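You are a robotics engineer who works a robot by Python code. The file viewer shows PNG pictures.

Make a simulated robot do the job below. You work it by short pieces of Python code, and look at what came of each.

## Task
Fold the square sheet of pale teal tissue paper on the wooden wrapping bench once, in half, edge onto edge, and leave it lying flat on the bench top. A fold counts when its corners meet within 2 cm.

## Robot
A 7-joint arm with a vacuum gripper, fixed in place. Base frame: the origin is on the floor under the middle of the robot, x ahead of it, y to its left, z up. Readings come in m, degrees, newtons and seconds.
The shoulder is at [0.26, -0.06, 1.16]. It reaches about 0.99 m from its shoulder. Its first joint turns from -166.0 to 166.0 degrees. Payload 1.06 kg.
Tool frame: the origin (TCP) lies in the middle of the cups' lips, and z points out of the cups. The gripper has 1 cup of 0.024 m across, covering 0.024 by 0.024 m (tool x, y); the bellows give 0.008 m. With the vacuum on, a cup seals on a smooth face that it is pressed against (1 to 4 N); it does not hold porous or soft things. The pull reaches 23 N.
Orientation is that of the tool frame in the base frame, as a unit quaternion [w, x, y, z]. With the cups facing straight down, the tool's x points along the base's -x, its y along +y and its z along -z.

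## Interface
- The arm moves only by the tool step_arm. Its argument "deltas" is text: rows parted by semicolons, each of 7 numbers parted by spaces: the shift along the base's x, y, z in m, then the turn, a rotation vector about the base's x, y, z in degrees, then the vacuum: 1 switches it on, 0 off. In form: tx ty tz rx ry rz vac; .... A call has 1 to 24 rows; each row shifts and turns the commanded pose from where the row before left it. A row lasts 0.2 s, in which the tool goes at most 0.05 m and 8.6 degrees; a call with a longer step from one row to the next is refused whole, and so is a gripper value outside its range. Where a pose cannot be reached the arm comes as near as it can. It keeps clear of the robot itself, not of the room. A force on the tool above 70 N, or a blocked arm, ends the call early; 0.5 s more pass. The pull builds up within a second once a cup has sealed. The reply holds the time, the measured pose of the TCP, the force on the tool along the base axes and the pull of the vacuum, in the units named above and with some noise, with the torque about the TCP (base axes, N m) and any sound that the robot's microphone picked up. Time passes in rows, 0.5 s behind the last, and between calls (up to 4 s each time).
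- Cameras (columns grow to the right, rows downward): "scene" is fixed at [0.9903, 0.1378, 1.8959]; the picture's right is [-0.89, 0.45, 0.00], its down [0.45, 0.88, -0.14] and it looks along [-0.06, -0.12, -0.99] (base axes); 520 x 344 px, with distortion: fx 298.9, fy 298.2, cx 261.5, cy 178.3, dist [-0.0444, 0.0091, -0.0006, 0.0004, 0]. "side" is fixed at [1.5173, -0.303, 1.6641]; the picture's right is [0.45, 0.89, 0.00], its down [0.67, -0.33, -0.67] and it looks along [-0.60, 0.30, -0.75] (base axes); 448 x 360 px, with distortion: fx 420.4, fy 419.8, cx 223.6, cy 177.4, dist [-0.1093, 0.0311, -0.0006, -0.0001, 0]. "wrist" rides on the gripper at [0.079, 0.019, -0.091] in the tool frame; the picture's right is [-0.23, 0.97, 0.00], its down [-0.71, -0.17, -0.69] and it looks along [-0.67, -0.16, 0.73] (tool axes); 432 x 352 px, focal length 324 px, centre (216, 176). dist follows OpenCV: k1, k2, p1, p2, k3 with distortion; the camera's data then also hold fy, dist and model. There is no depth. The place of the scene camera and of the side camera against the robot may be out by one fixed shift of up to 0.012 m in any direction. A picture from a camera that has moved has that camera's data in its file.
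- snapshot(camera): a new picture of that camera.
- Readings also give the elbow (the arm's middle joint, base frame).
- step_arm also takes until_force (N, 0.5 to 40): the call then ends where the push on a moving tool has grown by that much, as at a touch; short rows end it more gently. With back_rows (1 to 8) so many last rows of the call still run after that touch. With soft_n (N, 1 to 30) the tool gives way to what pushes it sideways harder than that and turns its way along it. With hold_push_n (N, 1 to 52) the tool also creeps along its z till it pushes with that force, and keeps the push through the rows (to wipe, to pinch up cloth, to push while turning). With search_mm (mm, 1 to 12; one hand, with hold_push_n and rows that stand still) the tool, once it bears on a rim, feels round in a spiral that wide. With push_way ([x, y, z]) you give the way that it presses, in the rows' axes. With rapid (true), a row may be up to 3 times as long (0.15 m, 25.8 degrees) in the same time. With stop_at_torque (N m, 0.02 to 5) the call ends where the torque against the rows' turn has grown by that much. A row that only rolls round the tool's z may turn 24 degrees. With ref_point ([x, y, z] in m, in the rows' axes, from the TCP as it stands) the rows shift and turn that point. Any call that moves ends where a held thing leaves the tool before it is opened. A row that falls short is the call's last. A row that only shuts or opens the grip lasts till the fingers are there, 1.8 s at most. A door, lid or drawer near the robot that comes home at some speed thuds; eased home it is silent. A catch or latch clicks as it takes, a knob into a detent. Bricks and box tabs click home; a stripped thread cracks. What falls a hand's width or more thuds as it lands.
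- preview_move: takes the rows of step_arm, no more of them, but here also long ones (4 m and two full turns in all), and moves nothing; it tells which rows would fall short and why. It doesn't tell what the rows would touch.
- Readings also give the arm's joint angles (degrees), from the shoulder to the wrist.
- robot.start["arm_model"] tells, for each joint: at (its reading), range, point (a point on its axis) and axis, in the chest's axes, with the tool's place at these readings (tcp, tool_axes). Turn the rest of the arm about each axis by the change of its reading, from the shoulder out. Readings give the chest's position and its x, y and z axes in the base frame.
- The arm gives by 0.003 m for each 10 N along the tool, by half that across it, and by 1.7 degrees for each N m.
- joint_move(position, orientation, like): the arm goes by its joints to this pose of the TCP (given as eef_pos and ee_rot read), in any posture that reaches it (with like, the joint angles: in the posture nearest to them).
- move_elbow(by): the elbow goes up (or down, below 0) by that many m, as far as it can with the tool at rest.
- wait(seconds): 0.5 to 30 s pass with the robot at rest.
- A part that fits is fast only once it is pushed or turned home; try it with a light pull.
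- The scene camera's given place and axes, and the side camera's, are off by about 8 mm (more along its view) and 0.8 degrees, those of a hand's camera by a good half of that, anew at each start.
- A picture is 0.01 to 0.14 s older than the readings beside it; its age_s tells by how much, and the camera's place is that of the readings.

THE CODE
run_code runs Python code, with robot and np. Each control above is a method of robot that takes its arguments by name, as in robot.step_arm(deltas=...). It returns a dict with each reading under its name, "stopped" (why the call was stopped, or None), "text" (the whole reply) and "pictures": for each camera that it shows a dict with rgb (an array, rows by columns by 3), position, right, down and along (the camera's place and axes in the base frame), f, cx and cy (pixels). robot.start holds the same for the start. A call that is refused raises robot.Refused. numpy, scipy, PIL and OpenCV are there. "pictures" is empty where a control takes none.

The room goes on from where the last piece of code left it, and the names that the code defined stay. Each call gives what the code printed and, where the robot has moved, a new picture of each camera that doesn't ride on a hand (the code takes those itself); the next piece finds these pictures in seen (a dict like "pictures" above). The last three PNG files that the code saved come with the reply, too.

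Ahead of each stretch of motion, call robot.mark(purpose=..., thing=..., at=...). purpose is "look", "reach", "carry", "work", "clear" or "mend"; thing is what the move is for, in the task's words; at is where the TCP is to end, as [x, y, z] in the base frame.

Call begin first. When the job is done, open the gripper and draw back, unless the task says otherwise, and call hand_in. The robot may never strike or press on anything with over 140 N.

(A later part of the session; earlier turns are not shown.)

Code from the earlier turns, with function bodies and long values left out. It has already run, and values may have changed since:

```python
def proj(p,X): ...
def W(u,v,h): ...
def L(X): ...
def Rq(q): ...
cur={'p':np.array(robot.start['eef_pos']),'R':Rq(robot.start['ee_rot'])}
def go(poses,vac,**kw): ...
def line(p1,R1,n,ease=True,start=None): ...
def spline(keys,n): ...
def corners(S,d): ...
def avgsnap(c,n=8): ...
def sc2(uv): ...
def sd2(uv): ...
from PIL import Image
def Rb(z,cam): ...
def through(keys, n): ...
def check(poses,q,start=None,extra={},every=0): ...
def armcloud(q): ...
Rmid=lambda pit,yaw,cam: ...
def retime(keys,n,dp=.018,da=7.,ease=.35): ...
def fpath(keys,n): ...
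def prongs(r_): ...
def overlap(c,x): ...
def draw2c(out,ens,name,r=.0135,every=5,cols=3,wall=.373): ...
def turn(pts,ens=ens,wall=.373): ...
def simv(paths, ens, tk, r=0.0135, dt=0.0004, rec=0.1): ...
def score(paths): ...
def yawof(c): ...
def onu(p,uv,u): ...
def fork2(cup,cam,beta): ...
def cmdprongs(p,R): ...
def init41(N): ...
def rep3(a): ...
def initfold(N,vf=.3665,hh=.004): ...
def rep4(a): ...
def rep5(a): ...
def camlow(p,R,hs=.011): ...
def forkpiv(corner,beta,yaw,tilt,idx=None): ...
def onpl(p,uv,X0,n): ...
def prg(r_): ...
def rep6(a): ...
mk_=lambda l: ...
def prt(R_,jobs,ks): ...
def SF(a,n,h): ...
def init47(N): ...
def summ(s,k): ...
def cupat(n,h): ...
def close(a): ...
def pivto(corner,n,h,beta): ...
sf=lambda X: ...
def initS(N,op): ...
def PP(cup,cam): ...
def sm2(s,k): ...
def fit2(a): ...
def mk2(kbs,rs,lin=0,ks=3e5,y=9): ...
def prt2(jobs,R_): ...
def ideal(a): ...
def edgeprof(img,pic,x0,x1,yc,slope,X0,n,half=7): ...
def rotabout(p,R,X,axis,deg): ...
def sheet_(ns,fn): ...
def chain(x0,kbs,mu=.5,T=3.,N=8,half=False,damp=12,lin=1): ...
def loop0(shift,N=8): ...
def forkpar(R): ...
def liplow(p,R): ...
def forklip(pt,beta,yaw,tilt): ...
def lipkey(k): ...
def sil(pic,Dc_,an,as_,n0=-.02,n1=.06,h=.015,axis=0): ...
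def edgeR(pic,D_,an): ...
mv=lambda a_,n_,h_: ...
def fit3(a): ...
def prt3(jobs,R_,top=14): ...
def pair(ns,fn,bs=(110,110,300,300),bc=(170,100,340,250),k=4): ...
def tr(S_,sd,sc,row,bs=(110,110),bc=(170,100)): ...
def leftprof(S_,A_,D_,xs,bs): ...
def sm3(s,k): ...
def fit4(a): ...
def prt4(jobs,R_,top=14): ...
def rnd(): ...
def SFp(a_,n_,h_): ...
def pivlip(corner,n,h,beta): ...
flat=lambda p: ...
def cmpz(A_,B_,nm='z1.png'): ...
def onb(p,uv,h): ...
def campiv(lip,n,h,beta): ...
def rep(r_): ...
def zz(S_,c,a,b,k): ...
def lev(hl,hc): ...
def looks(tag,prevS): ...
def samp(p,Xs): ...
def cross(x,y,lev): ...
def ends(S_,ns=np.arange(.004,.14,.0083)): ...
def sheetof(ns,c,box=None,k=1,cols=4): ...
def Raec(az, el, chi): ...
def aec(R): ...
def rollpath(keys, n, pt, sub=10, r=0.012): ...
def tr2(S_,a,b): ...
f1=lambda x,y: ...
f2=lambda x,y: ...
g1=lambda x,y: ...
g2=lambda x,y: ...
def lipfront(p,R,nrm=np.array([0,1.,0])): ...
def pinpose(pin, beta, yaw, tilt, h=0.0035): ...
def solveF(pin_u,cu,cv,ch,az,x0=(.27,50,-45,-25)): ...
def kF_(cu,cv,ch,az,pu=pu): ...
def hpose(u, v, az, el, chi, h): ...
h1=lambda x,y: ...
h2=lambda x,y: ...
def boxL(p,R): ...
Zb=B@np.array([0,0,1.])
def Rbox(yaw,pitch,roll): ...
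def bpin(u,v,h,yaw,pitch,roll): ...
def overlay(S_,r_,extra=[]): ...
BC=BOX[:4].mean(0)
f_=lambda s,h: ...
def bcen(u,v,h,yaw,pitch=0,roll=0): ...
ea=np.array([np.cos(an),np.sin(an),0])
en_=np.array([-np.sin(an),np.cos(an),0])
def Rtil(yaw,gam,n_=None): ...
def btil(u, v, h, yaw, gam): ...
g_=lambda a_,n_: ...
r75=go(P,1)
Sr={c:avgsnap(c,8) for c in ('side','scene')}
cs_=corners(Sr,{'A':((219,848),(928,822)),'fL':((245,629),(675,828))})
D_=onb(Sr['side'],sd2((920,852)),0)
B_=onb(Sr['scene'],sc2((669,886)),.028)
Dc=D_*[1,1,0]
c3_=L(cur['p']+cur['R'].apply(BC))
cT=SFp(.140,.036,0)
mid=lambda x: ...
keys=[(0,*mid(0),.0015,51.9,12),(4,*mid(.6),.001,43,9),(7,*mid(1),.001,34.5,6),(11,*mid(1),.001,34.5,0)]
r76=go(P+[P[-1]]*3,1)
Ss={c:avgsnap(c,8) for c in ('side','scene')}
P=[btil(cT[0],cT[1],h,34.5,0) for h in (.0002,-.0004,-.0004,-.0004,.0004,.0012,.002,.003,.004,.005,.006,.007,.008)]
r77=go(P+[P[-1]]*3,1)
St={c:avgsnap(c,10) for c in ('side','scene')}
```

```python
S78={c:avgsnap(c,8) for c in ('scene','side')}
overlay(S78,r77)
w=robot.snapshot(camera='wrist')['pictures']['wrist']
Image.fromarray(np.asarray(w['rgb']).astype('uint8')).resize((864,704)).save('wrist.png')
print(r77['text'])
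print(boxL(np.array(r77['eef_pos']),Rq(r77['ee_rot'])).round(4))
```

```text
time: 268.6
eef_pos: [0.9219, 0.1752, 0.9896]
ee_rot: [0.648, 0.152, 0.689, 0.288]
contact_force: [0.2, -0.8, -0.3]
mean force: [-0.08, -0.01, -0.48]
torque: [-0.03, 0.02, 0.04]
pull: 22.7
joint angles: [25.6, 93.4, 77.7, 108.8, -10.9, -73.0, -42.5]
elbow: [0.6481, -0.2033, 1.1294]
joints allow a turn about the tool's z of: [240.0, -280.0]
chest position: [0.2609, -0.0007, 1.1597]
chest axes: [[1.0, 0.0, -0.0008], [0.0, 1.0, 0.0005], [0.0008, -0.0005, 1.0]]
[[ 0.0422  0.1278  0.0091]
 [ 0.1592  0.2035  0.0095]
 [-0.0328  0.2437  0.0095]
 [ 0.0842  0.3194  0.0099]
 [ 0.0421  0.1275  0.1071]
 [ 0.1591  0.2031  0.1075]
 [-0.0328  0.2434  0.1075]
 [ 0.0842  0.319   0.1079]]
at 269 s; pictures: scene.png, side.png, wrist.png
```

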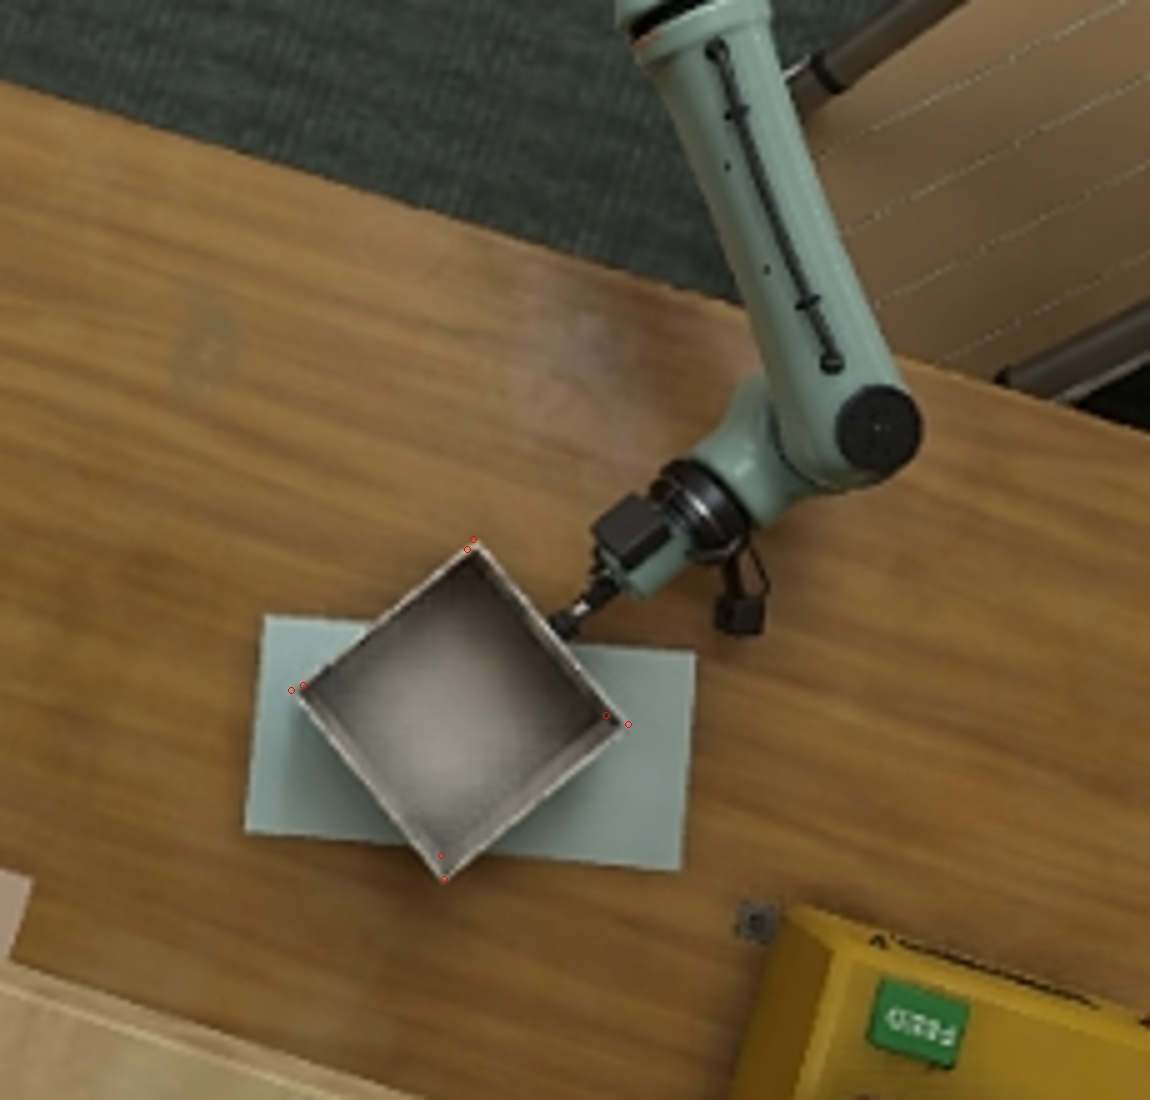

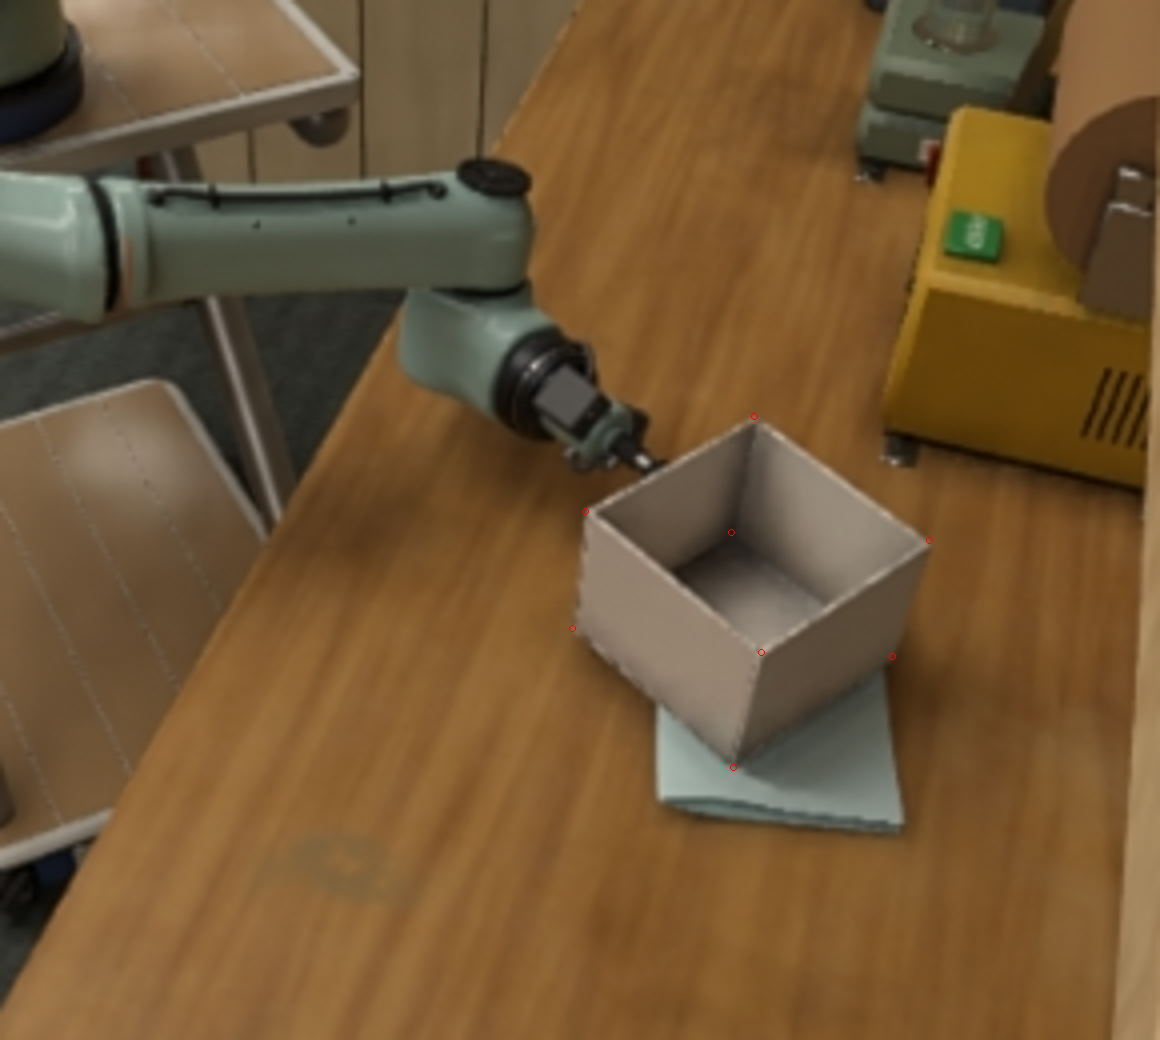

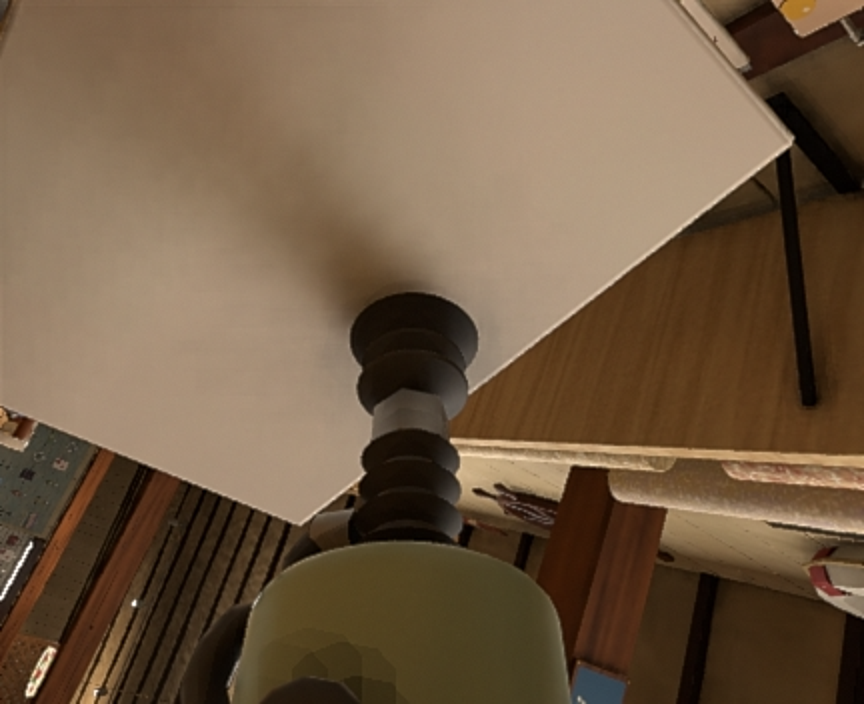

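```python
S78b={c:avgsnap(c,24) for c in ('scene','side')}
a=zz(S78b,'side',(620,660),(940,880),14)
Image.fromarray(a).save('z1.png')
a=zz(S78b,'scene',(220,520),(720,900),10)
Image.fromarray(a).save('z2.png')
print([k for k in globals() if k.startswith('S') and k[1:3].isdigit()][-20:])
for nm,px in dict(fl=(265,615),A=(245,831),Bc=(681,871),fr=(696,652)).items():
    print(nm, onb(S78b['scene'],sc2(px),0.002).round(4))
for nm,px in dict(fl=(659,798),A=(903,826),D=(903,833)).items():
    print(nm, onb(S78b['side'],sd2(px),0.002).round(4))
```

```text
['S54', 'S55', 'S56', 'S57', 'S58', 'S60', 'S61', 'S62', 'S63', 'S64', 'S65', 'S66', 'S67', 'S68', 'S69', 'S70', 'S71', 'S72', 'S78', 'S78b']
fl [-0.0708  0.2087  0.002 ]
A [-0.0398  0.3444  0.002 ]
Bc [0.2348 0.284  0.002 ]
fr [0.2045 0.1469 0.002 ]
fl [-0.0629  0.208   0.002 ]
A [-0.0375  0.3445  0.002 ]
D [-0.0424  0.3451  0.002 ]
at 269 s; pictures: z1.png, z2.png
```

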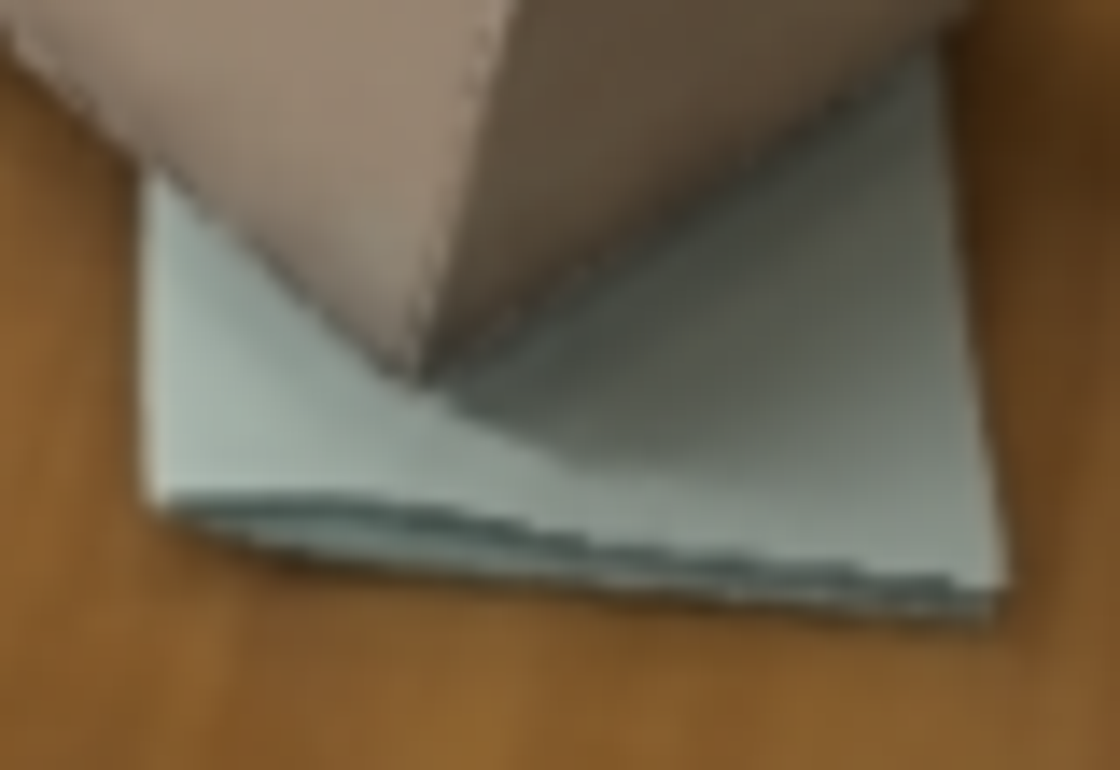

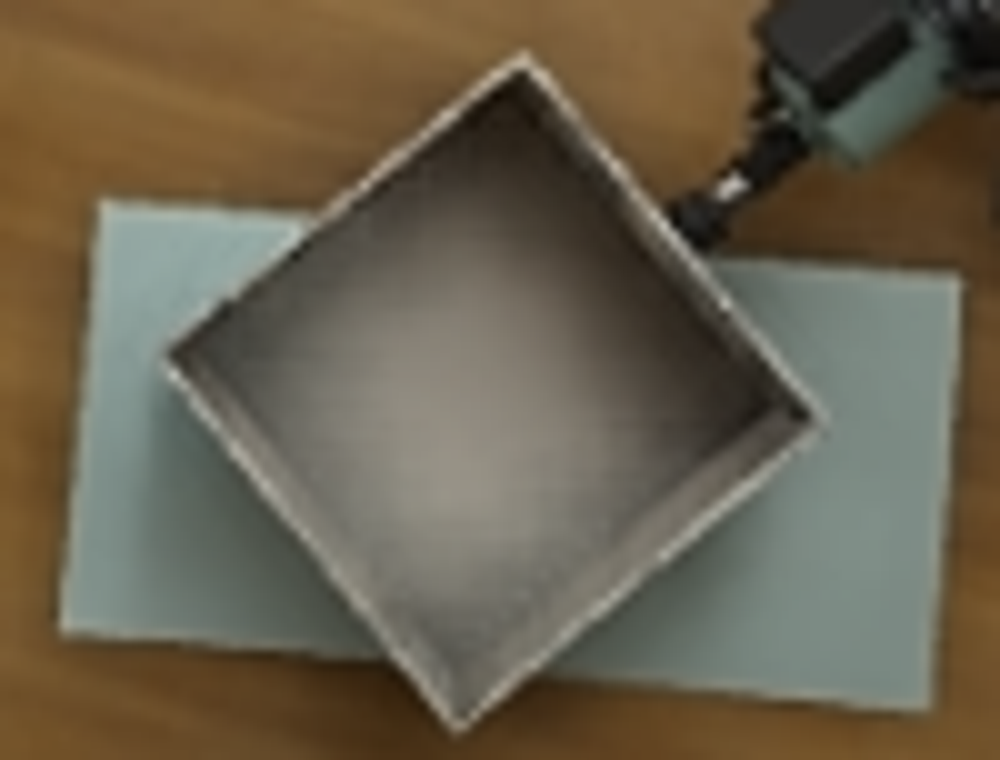

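```python
p1=cur['p']+Zb*0.011
robot.mark(purpose='work',thing='tissue paper: ease the weight off the fold to see if it holds',at=[float(x) for x in p1])
ps=line(p1,cur['R'],6)
r79=go(ps,1)
S79={c:avgsnap(c,16) for c in ('scene','side')}
Image.fromarray(zz(S79,'side',(620,660),(940,880),14)).save('z1.png')
Image.fromarray(zz(S79,'scene',(220,520),(720,900),10)).save('z2.png')
print(boxL(np.array(r79['eef_pos']),Rq(r79['ee_rot']))[:4].round(4))
```

```text
t 270.0 L [0.1036 0.1668 0.0989] z [-0.55   0.835  0.005] F [0.4, 0.5, -0.6] pull 23.3 stop None q [26.0, 92.9, 78.9, 109.2, -9.8, -72.8, -43.5]
[[ 0.043   0.1287  0.0192]
 [ 0.16    0.2044  0.0196]
 [-0.0319  0.2446  0.0196]
 [ 0.0851  0.3202  0.02  ]]
at 271 s; pictures: scene, side, z1.png, z2.png
```

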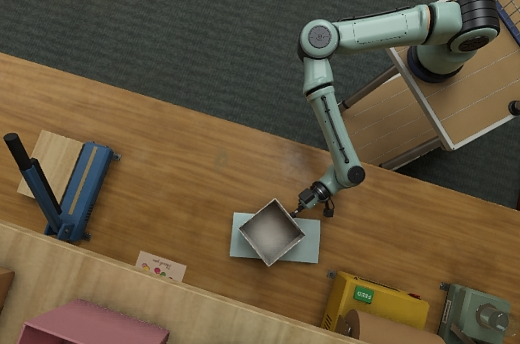

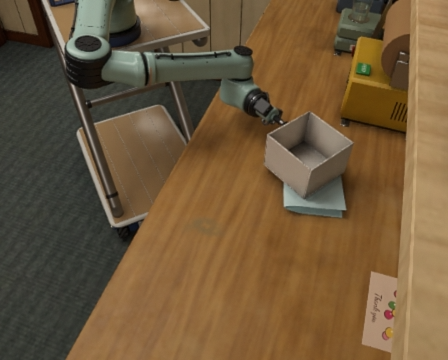

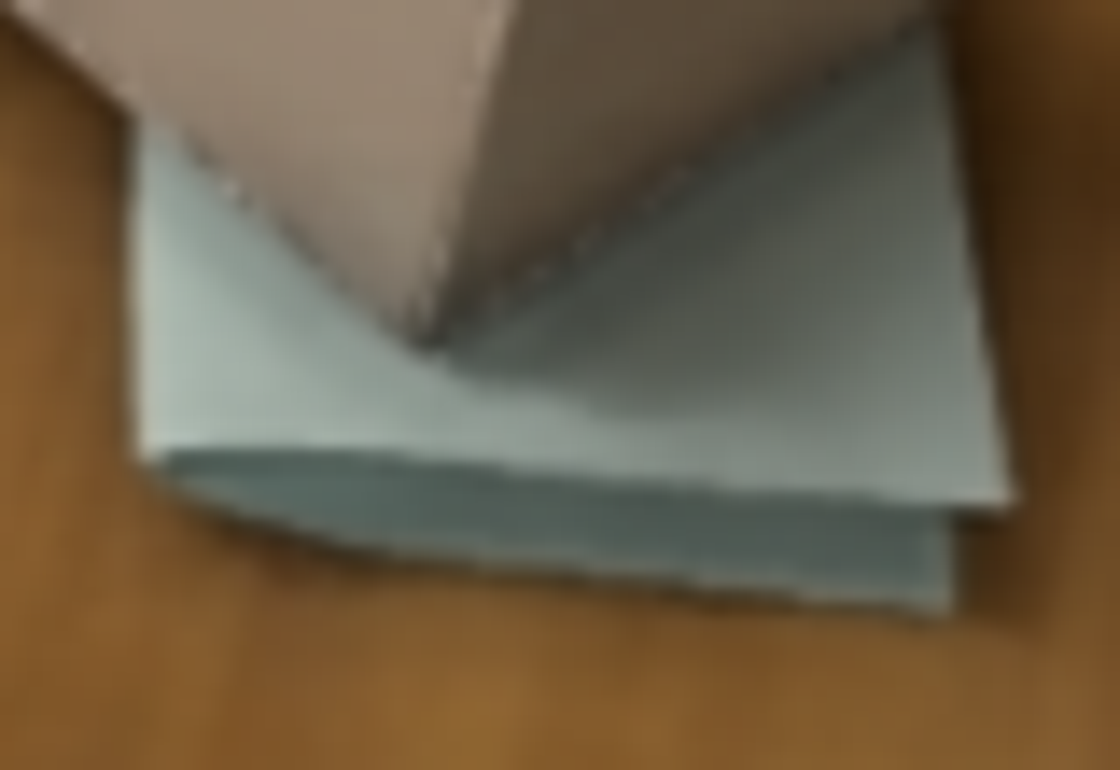

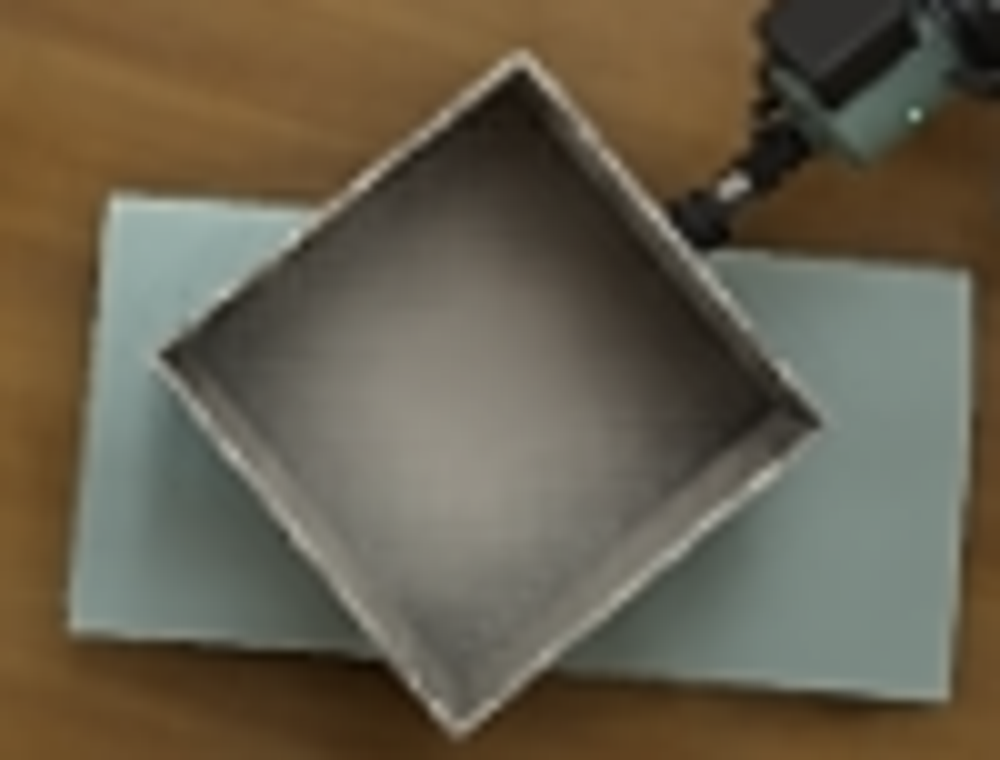

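```python
def tealmask(S,c='scene'):
    a=np.asarray(S[c]['rgb'],float);return np.clip(((a[...,1]+a[...,2])/2-a[...,0]+25)/35,0,1)
from scipy import ndimage as ndi
def sheetfit(S,h=0.003,show_=False):
    # edges of the folded sheet in the scene picture, as bench coordinates
    p=S['scene'];m=tealmask(S)
    us=np.arange(-0.16,0.33,0.001);vs=np.arange(0.08,0.56,0.001)
    U,V=np.meshgrid(us,vs);X=np.array([W(0,0,h)])+U.reshape(-1,1)*(W(1,0,0)-W(0,0,0))+V.reshape(-1,1)*(W(0,1,0)-W(0,0,0))
    uv=proj(p,X);M=ndi.map_coordinates(m,[uv[:,1],uv[:,0]],order=1).reshape(U.shape)
    rgb=np.stack([ndi.map_coordinates(np.asarray(p['rgb'],float)[...,k],[uv[:,1],uv[:,0]],order=3).reshape(U.shape) for k in range(3)],-1)
    return us,vs,M,rgb
rw=robot.wait(seconds=3)
S80={c:avgsnap(c,16) for c in ('scene','side')}
d=np.asarray(S80['scene']['rgb'],float)-np.asarray(S79['scene']['rgb'],float)
Image.fromarray(np.clip(128+3*d,0,255).astype('uint8')[185:280,215:335]).resize((1080,855),Image.BICUBIC).save('d.png')
Image.fromarray(zz(S80,'side',(620,660),(940,880),14)).save('z1.png')
Image.fromarray(zz(S80,'scene',(220,520),(720,900),10)).save('z2.png')
print(rw['text'])
```

```text
time: 273.5
eef_pos: [0.922, 0.1764, 0.9995]
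ee_rot: [0.648, 0.152, 0.689, 0.288]
contact_force: [0.3, -1.0, -1.0]
mean force: [-0.04, 0.15, -0.64]
torque: [-0.02, 0.05, 0.02]
pull: 22.8
joint angles: [26.0, 92.9, 78.9, 109.2, -9.8, -72.8, -43.5]
elbow: [0.6481, -0.2047, 1.1339]
chest position: [0.2608, -0.0007, 1.1597]
chest axes: [[1.0, 0.0, -0.0008], [0.0, 1.0, 0.0005], [0.0008, -0.0005, 1.0]]
at 274 s; pictures: scene, side, d.png, z1.png, z2.png
```

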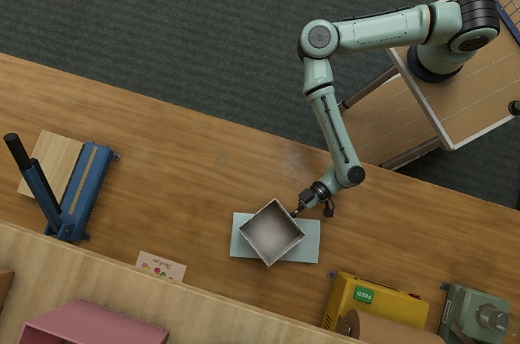

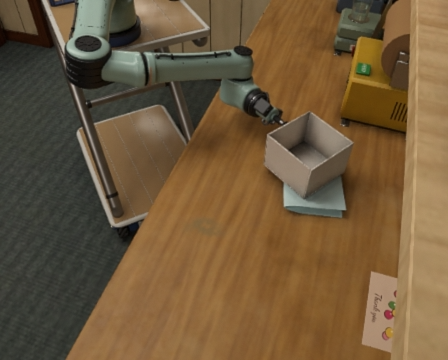

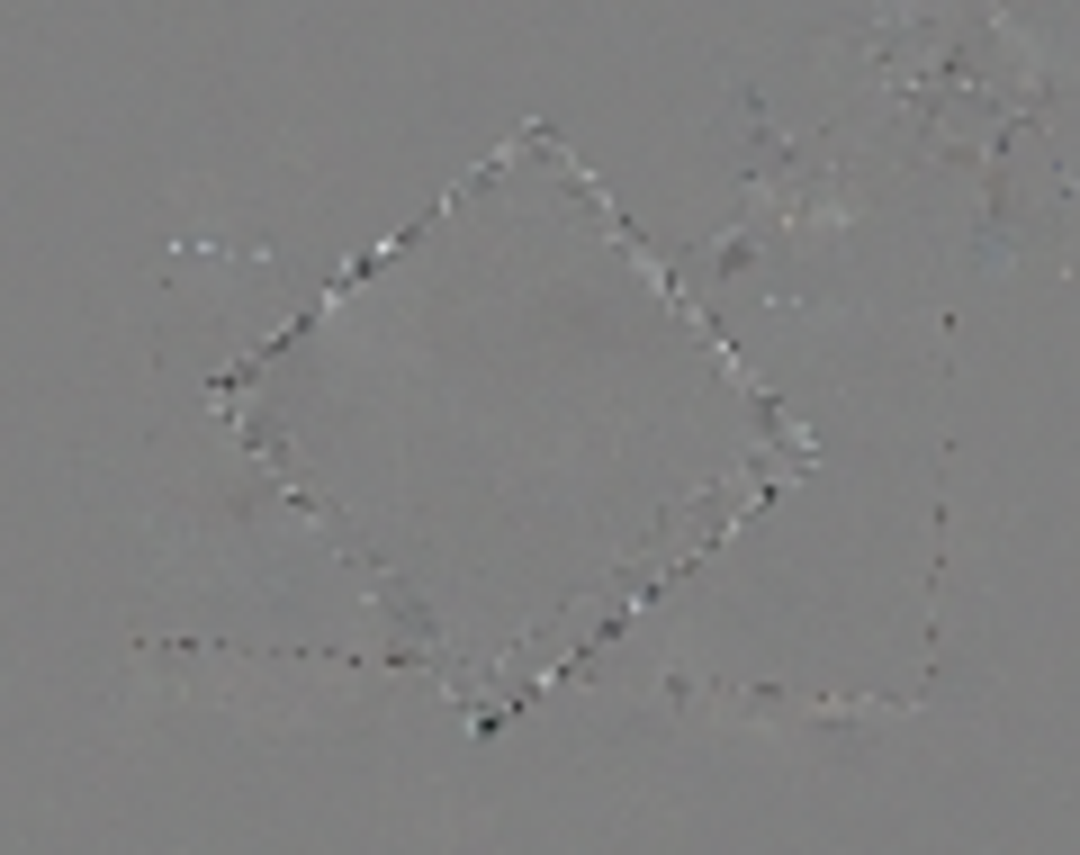

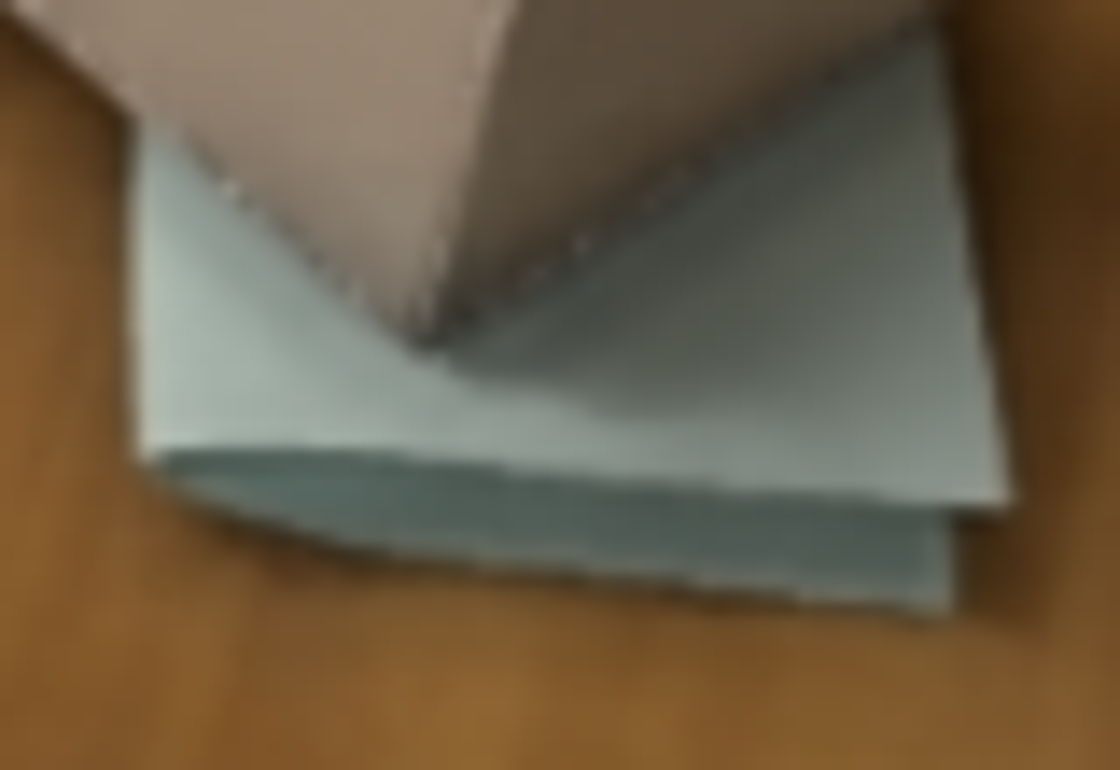

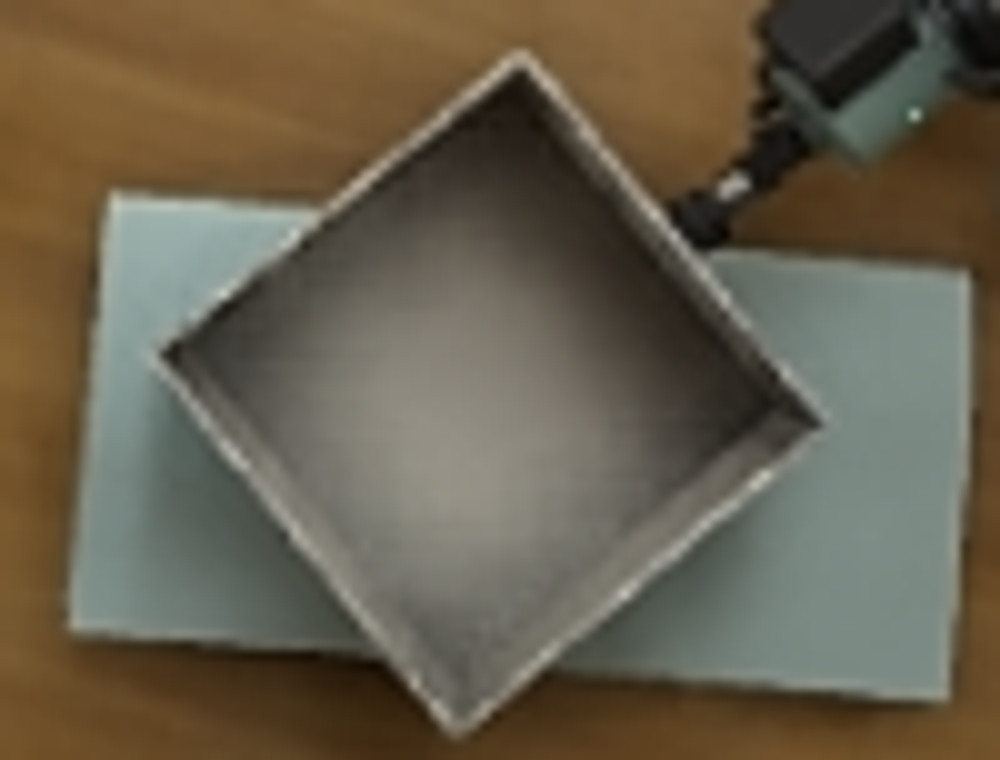

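```python
def setframe(Dxy,ang):
    global Dc,ea,en_
    a=np.radians(ang);Dc=np.array([Dxy[0],Dxy[1],0.]);ea=np.array([np.cos(a),np.sin(a),0]);en_=np.array([-np.sin(a),np.cos(a),0])
for nm,px in dict(fl=(110,192),A=(68,632),Bc=(950,700),fr=(970,268)).items():
    a=np.array(sc2((220,520)));a=np.array([int(a[0]),int(a[1])])
    uv=a+np.array(px)/10-.5
    print(nm,onb(S80['scene'],uv,0.02 if nm in('A','Bc') else 0.01).round(4))
setframe((-0.036,0.341),-12.5)
q=np.array(r79['joint angles'])
for (u,v,h,yaw,gam) in [(0.064,0.225,0.002,30,7),(0.064,0.225,0.002,32,7),(0.066,0.32,0.002,30,7),(0.068,0.41,0.002,30,7),(0.068,0.41,0.002,30,5)]:
    p,R=btil(u,v,h,yaw,gam);print((u,v,h,yaw,gam));print('  box',boxL(p,R)[:4].round(4).tolist());print('  cam',camlow(p,R).round(4).tolist())
    qq=check(line(p,R,12),q)
```

```text
fl [-0.0681  0.2049  0.01  ]
A [-0.0366  0.3406  0.02  ]
Bc [0.2349 0.2769 0.02  ]
fr [0.2046 0.1444 0.01  ]
(0.064, 0.225, 0.002, 30, 7)
  box [[0.0359, 0.1318, 0.002], [0.1582, 0.1976, 0.0134], [-0.0302, 0.2524, 0.0144], [0.0921, 0.3182, 0.0258]]
  cam [[0.2132, 0.1122, 0.007], [0.2096, 0.0919, 0.015], [0.1951, 0.1194, 0.0173]]
step 0.002 0.9 margin 21 dq 1 err 0.0000 {'bench': (0.007, 'cam', 11), 'cart': (0.113, 'upper', 10), 'box': (0.199, 'tool', 0), 'disp': (0.162, 'cam', 0), 'shelf': (0.238, 'tool', 0)} 
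   q [ 30  97  77 111 -20 -68 -36] elbow [ 0.02 -0.32  0.2 ] wrist [ 0.193 -0.016  0.069] fore-end [ 0.209 -0.015  0.135]
(0.064, 0.225, 0.002, 32, 7)
  box [[0.0391, 0.1309, 0.002], [0.159, 0.2009, 0.0138], [-0.031, 0.2491, 0.014], [0.0889, 0.3191, 0.0258]]
  cam [[0.217, 0.1174, 0.0078], [0.2141, 0.0971, 0.0157], [0.1986, 0.124, 0.0179]]
step 0.002 0.8 margin 21 dq 1 err 0.0000 {'bench': (0.008, 'cam', 10), 'cart': (0.112, 'upper', 11), 'box': (0.199, 'tool', 0), 'disp': (0.162, 'cam', 0), 'shelf': (0.238, 'tool', 0)} 
   q [ 29  97  77 110 -20 -71 -37] elbow [ 0.02 -0.32  0.2 ] wrist [ 0.201 -0.012  0.069] fore-end [ 0.216 -0.01   0.136]
(0.066, 0.32, 0.002, 30, 7)
  box [[0.0379, 0.2268, 0.002], [0.1602, 0.2926, 0.0134], [-0.0282, 0.3474, 0.0144], [0.0941, 0.4132, 0.0258]]
  cam [[0.2152, 0.2072, 0.007], [0.2116, 0.1869, 0.015], [0.1971, 0.2144, 0.0173]]
step 0.009 0.9 margin 20 dq 2 err 0.0000 {'bench': (0.007, 'cam', 11), 'cart': (0.112, 'upper', 10), 'box': (0.115, 'tool', 11), 'disp': (0.093, 'cam', 11), 'shelf': (0.2, 'tool', 11)} 
   q [ 18  98  80  93 -19 -62 -36] elbow [ 0.06 -0.25  0.2 ] wrist [0.195 0.079 0.069] fore-end [0.212 0.081 0.135]
(0.068, 0.41, 0.002, 30, 7)
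  box [[0.0399, 0.3168, 0.002], [0.1622, 0.3826, 0.0134], [-0.0262, 0.4374, 0.0144], [0.0961, 0.5032, 0.0258]]
  cam [[0.2172, 0.2972, 0.007], [0.2136, 0.2769, 0.015], [0.1991, 0.3044, 0.0173]]
step 0.018 0.9 margin 19 dq 4 err 0.0000 {'bench': (0.007, 'cam', 11), 'cart': (0.11, 'upper', 11), 'box': (0.025, 'tool', 11), 'disp': (0.06, 'cam', 9), 'shelf': (0.164, 'fend', 11)} 
   q [  5  99  84  72 -19 -53 -34] elbow [ 0.12 -0.18  0.19] wrist [0.197 0.169 0.069] fore-end [0.216 0.172 0.134]
(0.068, 0.41, 0.002, 30, 5)
  box [[0.0398, 0.3165, 0.002], [0.1622, 0.3826, 0.0102], [-0.0262, 0.4374, 0.0108], [0.0962, 0.5035, 0.019]]
  cam [[0.2171, 0.297, 0.0064], [0.2136, 0.277, 0.015], [0.1991, 0.3045, 0.0165]]
step 0.018 0.7 margin 20 dq 4 err 0.0000 {'bench': (0.006, 'cam', 11), 'cart': (0.112, 'upper', 10), 'box': (0.023, 'tool', 11), 'disp': (0.06, 'cam', 9), 'shelf': (0.159, 'fend', 11)} 
   q [  5  98  83  71 -17 -52 -36] elbow [ 0.12 -0.18  0.2 ] wrist [0.198 0.171 0.072] fore-end [0.214 0.175 0.138]
at 274 s; pictures: none, as the robot has not moved
```

```python
c0=boxL(cur['p'],cur['R'])[:4];print(c0.mean(0))
keys=[[0,0.063,0.224,0.019,34.5,0],[1,0.063,0.226,0.002,30,7],[2.2,0.064,0.266,0.002,30,7]]
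ps=[btil(*k) for k in spline(keys,22)]
print(np.linalg.norm(ps[0][0]-cur['p']))
check(ps,np.array(r79['joint angles']))
robot.mark(purpose='carry',thing='white box back to its place, with the folded tissue paper under it',at=[float(x) for x in btil(0.068,0.41,0.002,30,7)[0]])
r81=go(ps,1)
S81={c:avgsnap(c,10) for c in ('scene','side')}
overlay(S81,r81)
print(boxL(np.array(r81['eef_pos']),Rq(r81['ee_rot']))[:4].round(4))
```

```text
[0.06231701 0.22390436 0.01928233]
0.002579471607472765
step 0.005 1.2 margin 21 dq 2 err 0.0000 {'bench': (0.007, 'cam', 8), 'cart': (0.112, 'upper', 17), 'box': (0.169, 'tool', 21), 'disp': (0.139, 'cam', 21), 'shelf': (0.228, 'tool', 21)} 
   q [ 25  97  78 103 -20 -66 -36] elbow [ 0.03 -0.29  0.2 ] wrist [0.193 0.025 0.069] fore-end [0.209 0.027 0.135]
t 278.3 L [0.0974 0.1975 0.0859] z [-0.483  0.871  0.093] F [-0.7, -0.4, -0.5] pull 22.5 stop None q [24.6, 96.8, 78.3, 103.5, -19.9, -66.2, -36.0]
[[ 0.0361  0.174   0.0013]
 [ 0.1587  0.2393  0.0125]
 [-0.0294  0.2948  0.0139]
 [ 0.0931  0.3601  0.0252]]
at 278 s; pictures: scene, side, scene.png, side.png
```

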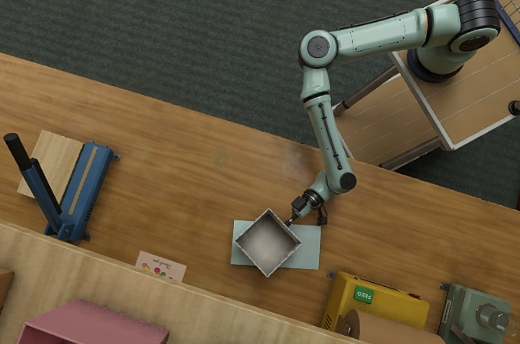

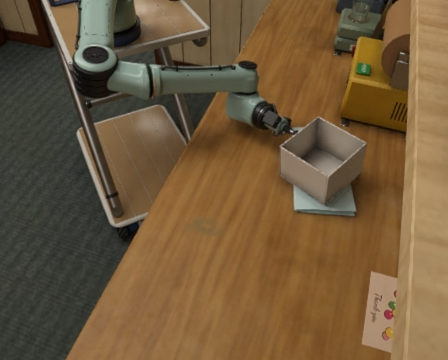

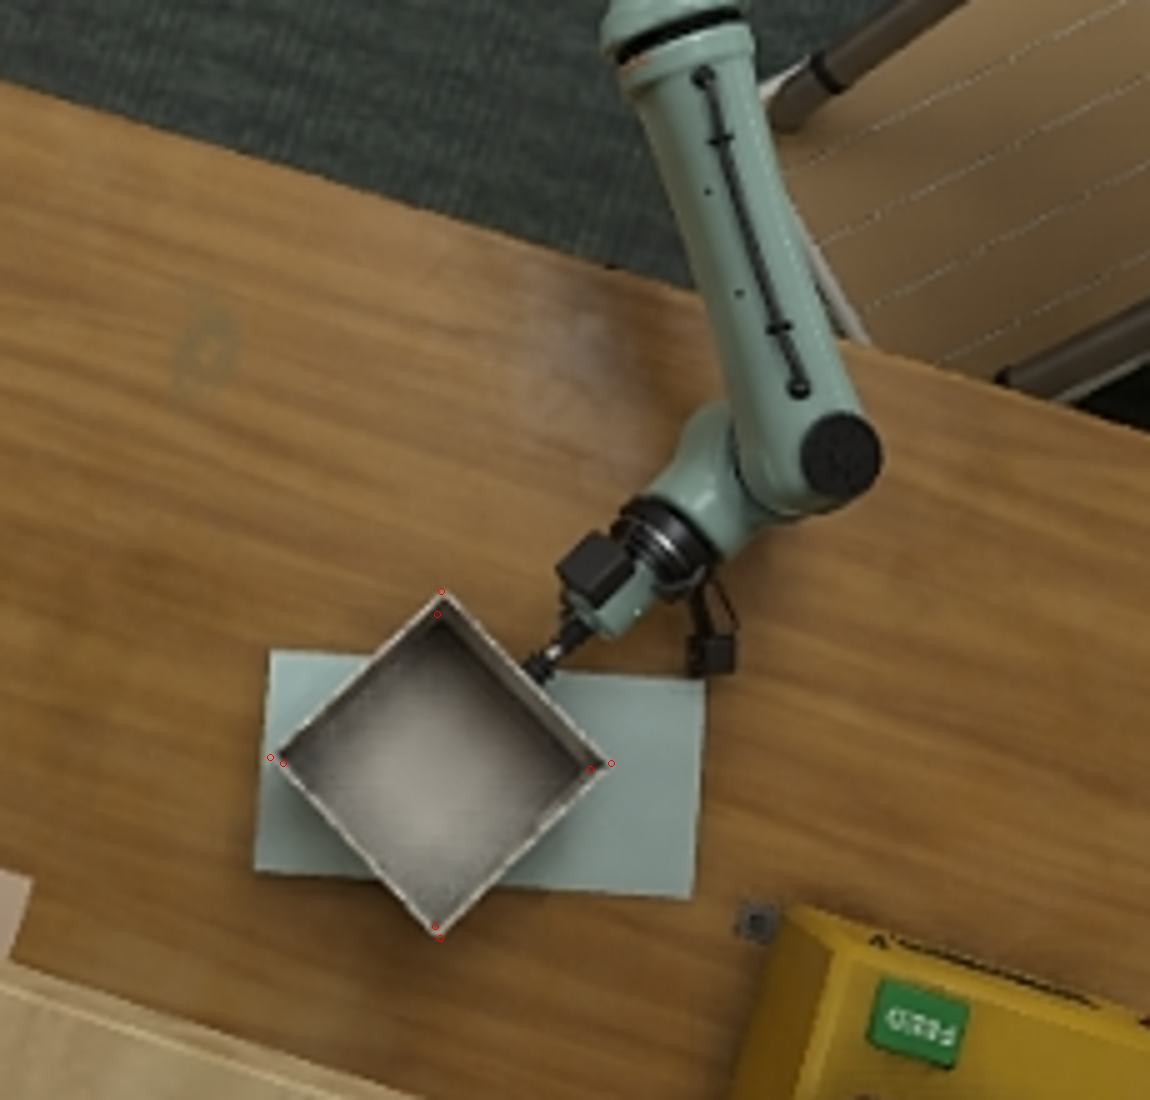

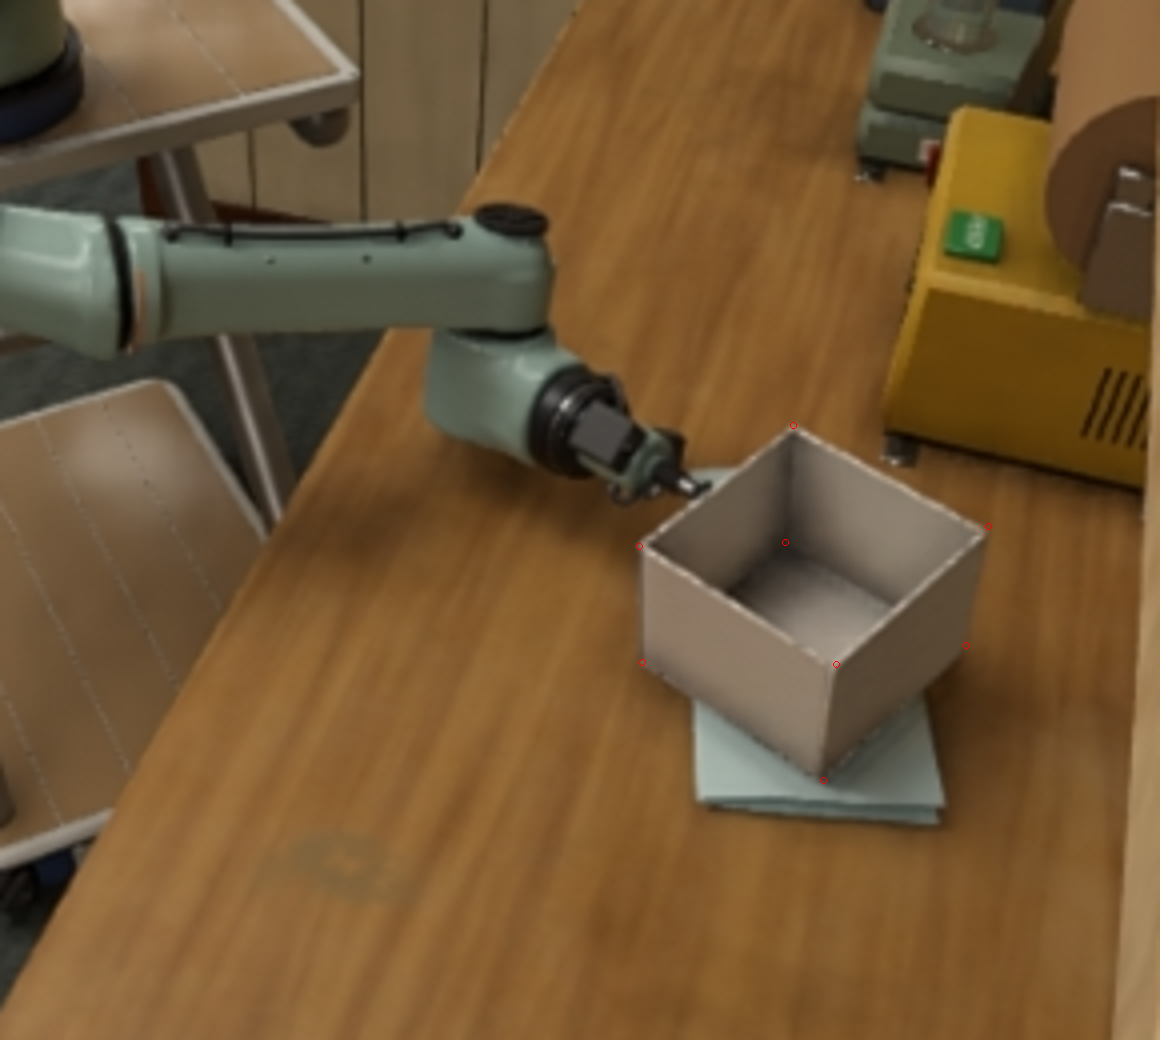

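```python
def meas(S,r,d,hs=(0.005,0.015,0.015,0.005)):
    P=[onb(S['scene'],sc2(px),h) for px,h in zip(d,hs)]
    for nm,x in zip(('fl','A','B','fr'),P): print(nm,x.round(4))
    ang=np.degrees(np.arctan2(*((P[3]-P[0])+(P[2]-P[1]))[[1,0]]))
    cen=np.mean(P,0);a=np.radians(ang)
    setframe(cen[:2]-0.14*np.array([np.cos(a),np.sin(a)])+0.07*np.array([-np.sin(a),np.cos(a)]),ang)
    print('angle %.1f centre'%ang,cen.round(4))
    p,R=np.array(r['eef_pos']),Rq(r['ee_rot']);b=boxL(p,R)[:4]
    print('box centre',b.mean(0).round(4),'in sheet',sf(b.mean(0)),'corners',[sf(x).tolist() for x in b]);print('cam',[sf(x).tolist() for x in camlow(p,R)])
    return P
P81=meas(S81,r81,[(271,650),(254,870),(691,898),(706,681)])
Image.fromarray(zz(S81,'side',(660,660),(980,880),14)).save('z1.png')
Image.fromarray(zz(S81,'scene',(520,560),(820,960),12)).save('z2.png')
```

```text
fl [-0.0597  0.229   0.005 ]
A [-0.0259  0.3637  0.015 ]
B [0.2428 0.297  0.015 ]
fr [0.2155 0.163  0.005 ]
angle -13.7 centre [0.0932 0.2632 0.01  ]
box centre [0.0646 0.2671 0.0132] in sheet [0.1113 0.067  0.0132] corners [[0.1057, -0.0302, 0.0013], [0.2093, 0.0624, 0.0125], [0.0134, 0.0716, 0.0139], [0.1169, 0.1642, 0.0252]]
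cam [[0.2827, -0.0079, 0.006], [0.2839, -0.0284, 0.0138], [0.2634, -0.0051, 0.0162]]
at 278 s; pictures: z1.png, z2.png
```

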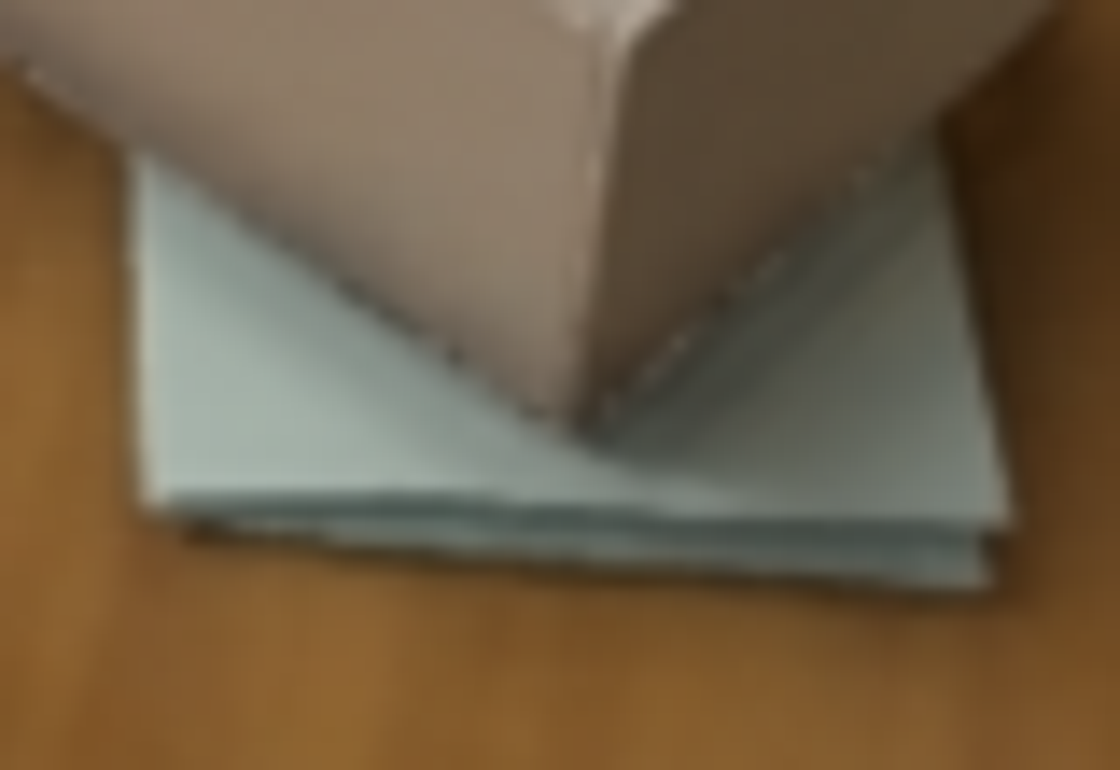

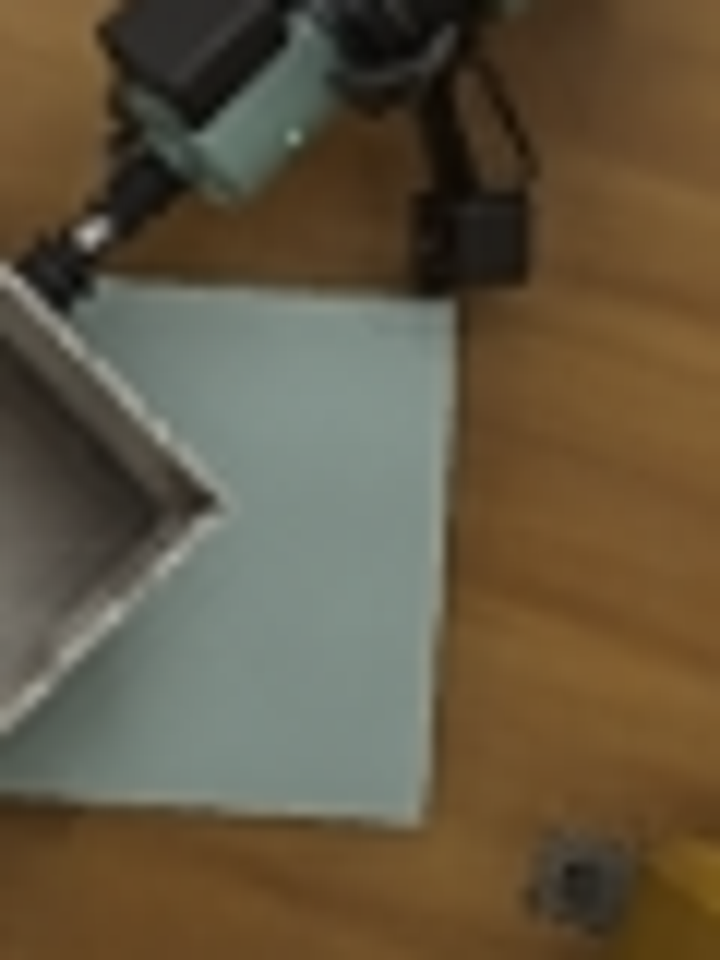

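```python
def btil2(u,v,h,yaw,gam,th):
    n_=np.array([np.cos(np.radians(th)),np.sin(np.radians(th)),0])
    R=Rtil(yaw,gam,n_);p=W(u,v,0)-R.apply(BC);return p+(W(0,0,h)-W(0,0,boxL(p,R)[:4,2].min())),R
keys=[[0,0.064,0.266,0.002,30,7,77.5],[1,0.096,0.271,0.003,36,8,93]]
ps=[btil2(*k) for k in spline(keys,12)]
print(np.linalg.norm(ps[0][0]-cur['p']))
p,R=ps[-1];print('box',[sf(x).tolist() for x in boxL(p,R)[:4]]);print('cam',[sf(x).tolist() for x in camlow(p,R)],camlow(p,R)[0].round(3))
check(ps,np.array(r81['joint angles']))
r82=go(ps,1)
S82={c:avgsnap(c,10) for c in ('scene','side')}
overlay(S82,r82)
print(boxL(np.array(r82['eef_pos']),Rq(r82['ee_rot']))[:4].round(4))
```

```text
0.0034267169849781297
box [[0.1456, -0.0188, 0.003], [0.2387, 0.0844, 0.0134], [0.043, 0.0721, 0.0191], [0.1361, 0.1753, 0.0294]]
cam [[0.3192, 0.0227, 0.0043], [0.3229, 0.0024, 0.0118], [0.3, 0.0233, 0.015]] [0.256 0.175 0.004]
step 0.003 0.5 margin 19 dq 1 err 0.0000 {'bench': (0.004, 'cam', 10), 'cart': (0.108, 'upper', 11), 'box': (0.161, 'tool', 10), 'disp': (0.103, 'cam', 11), 'shelf': (0.223, 'tool', 11)} 
   q [ 19  99  80 103 -20 -78 -40] elbow [ 0.06 -0.25  0.19] wrist [0.251 0.044 0.064] fore-end [0.265 0.044 0.13 ]
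t 281.1 L [0.1378 0.2034 0.0851] z [-0.574  0.81   0.123] F [-0.6, 0.1, -0.6] pull 22.4 stop None q [18.6, 98.6, 79.3, 103.6, -20.1, -78.3, -39.3]
[[ 0.0779  0.1752  0.001 ]
 [ 0.1927  0.2533  0.0117]
 [-0.0003  0.2876  0.0177]
 [ 0.1146  0.3658  0.0284]]
at 281 s; pictures: scene, side, scene.png, side.png
```

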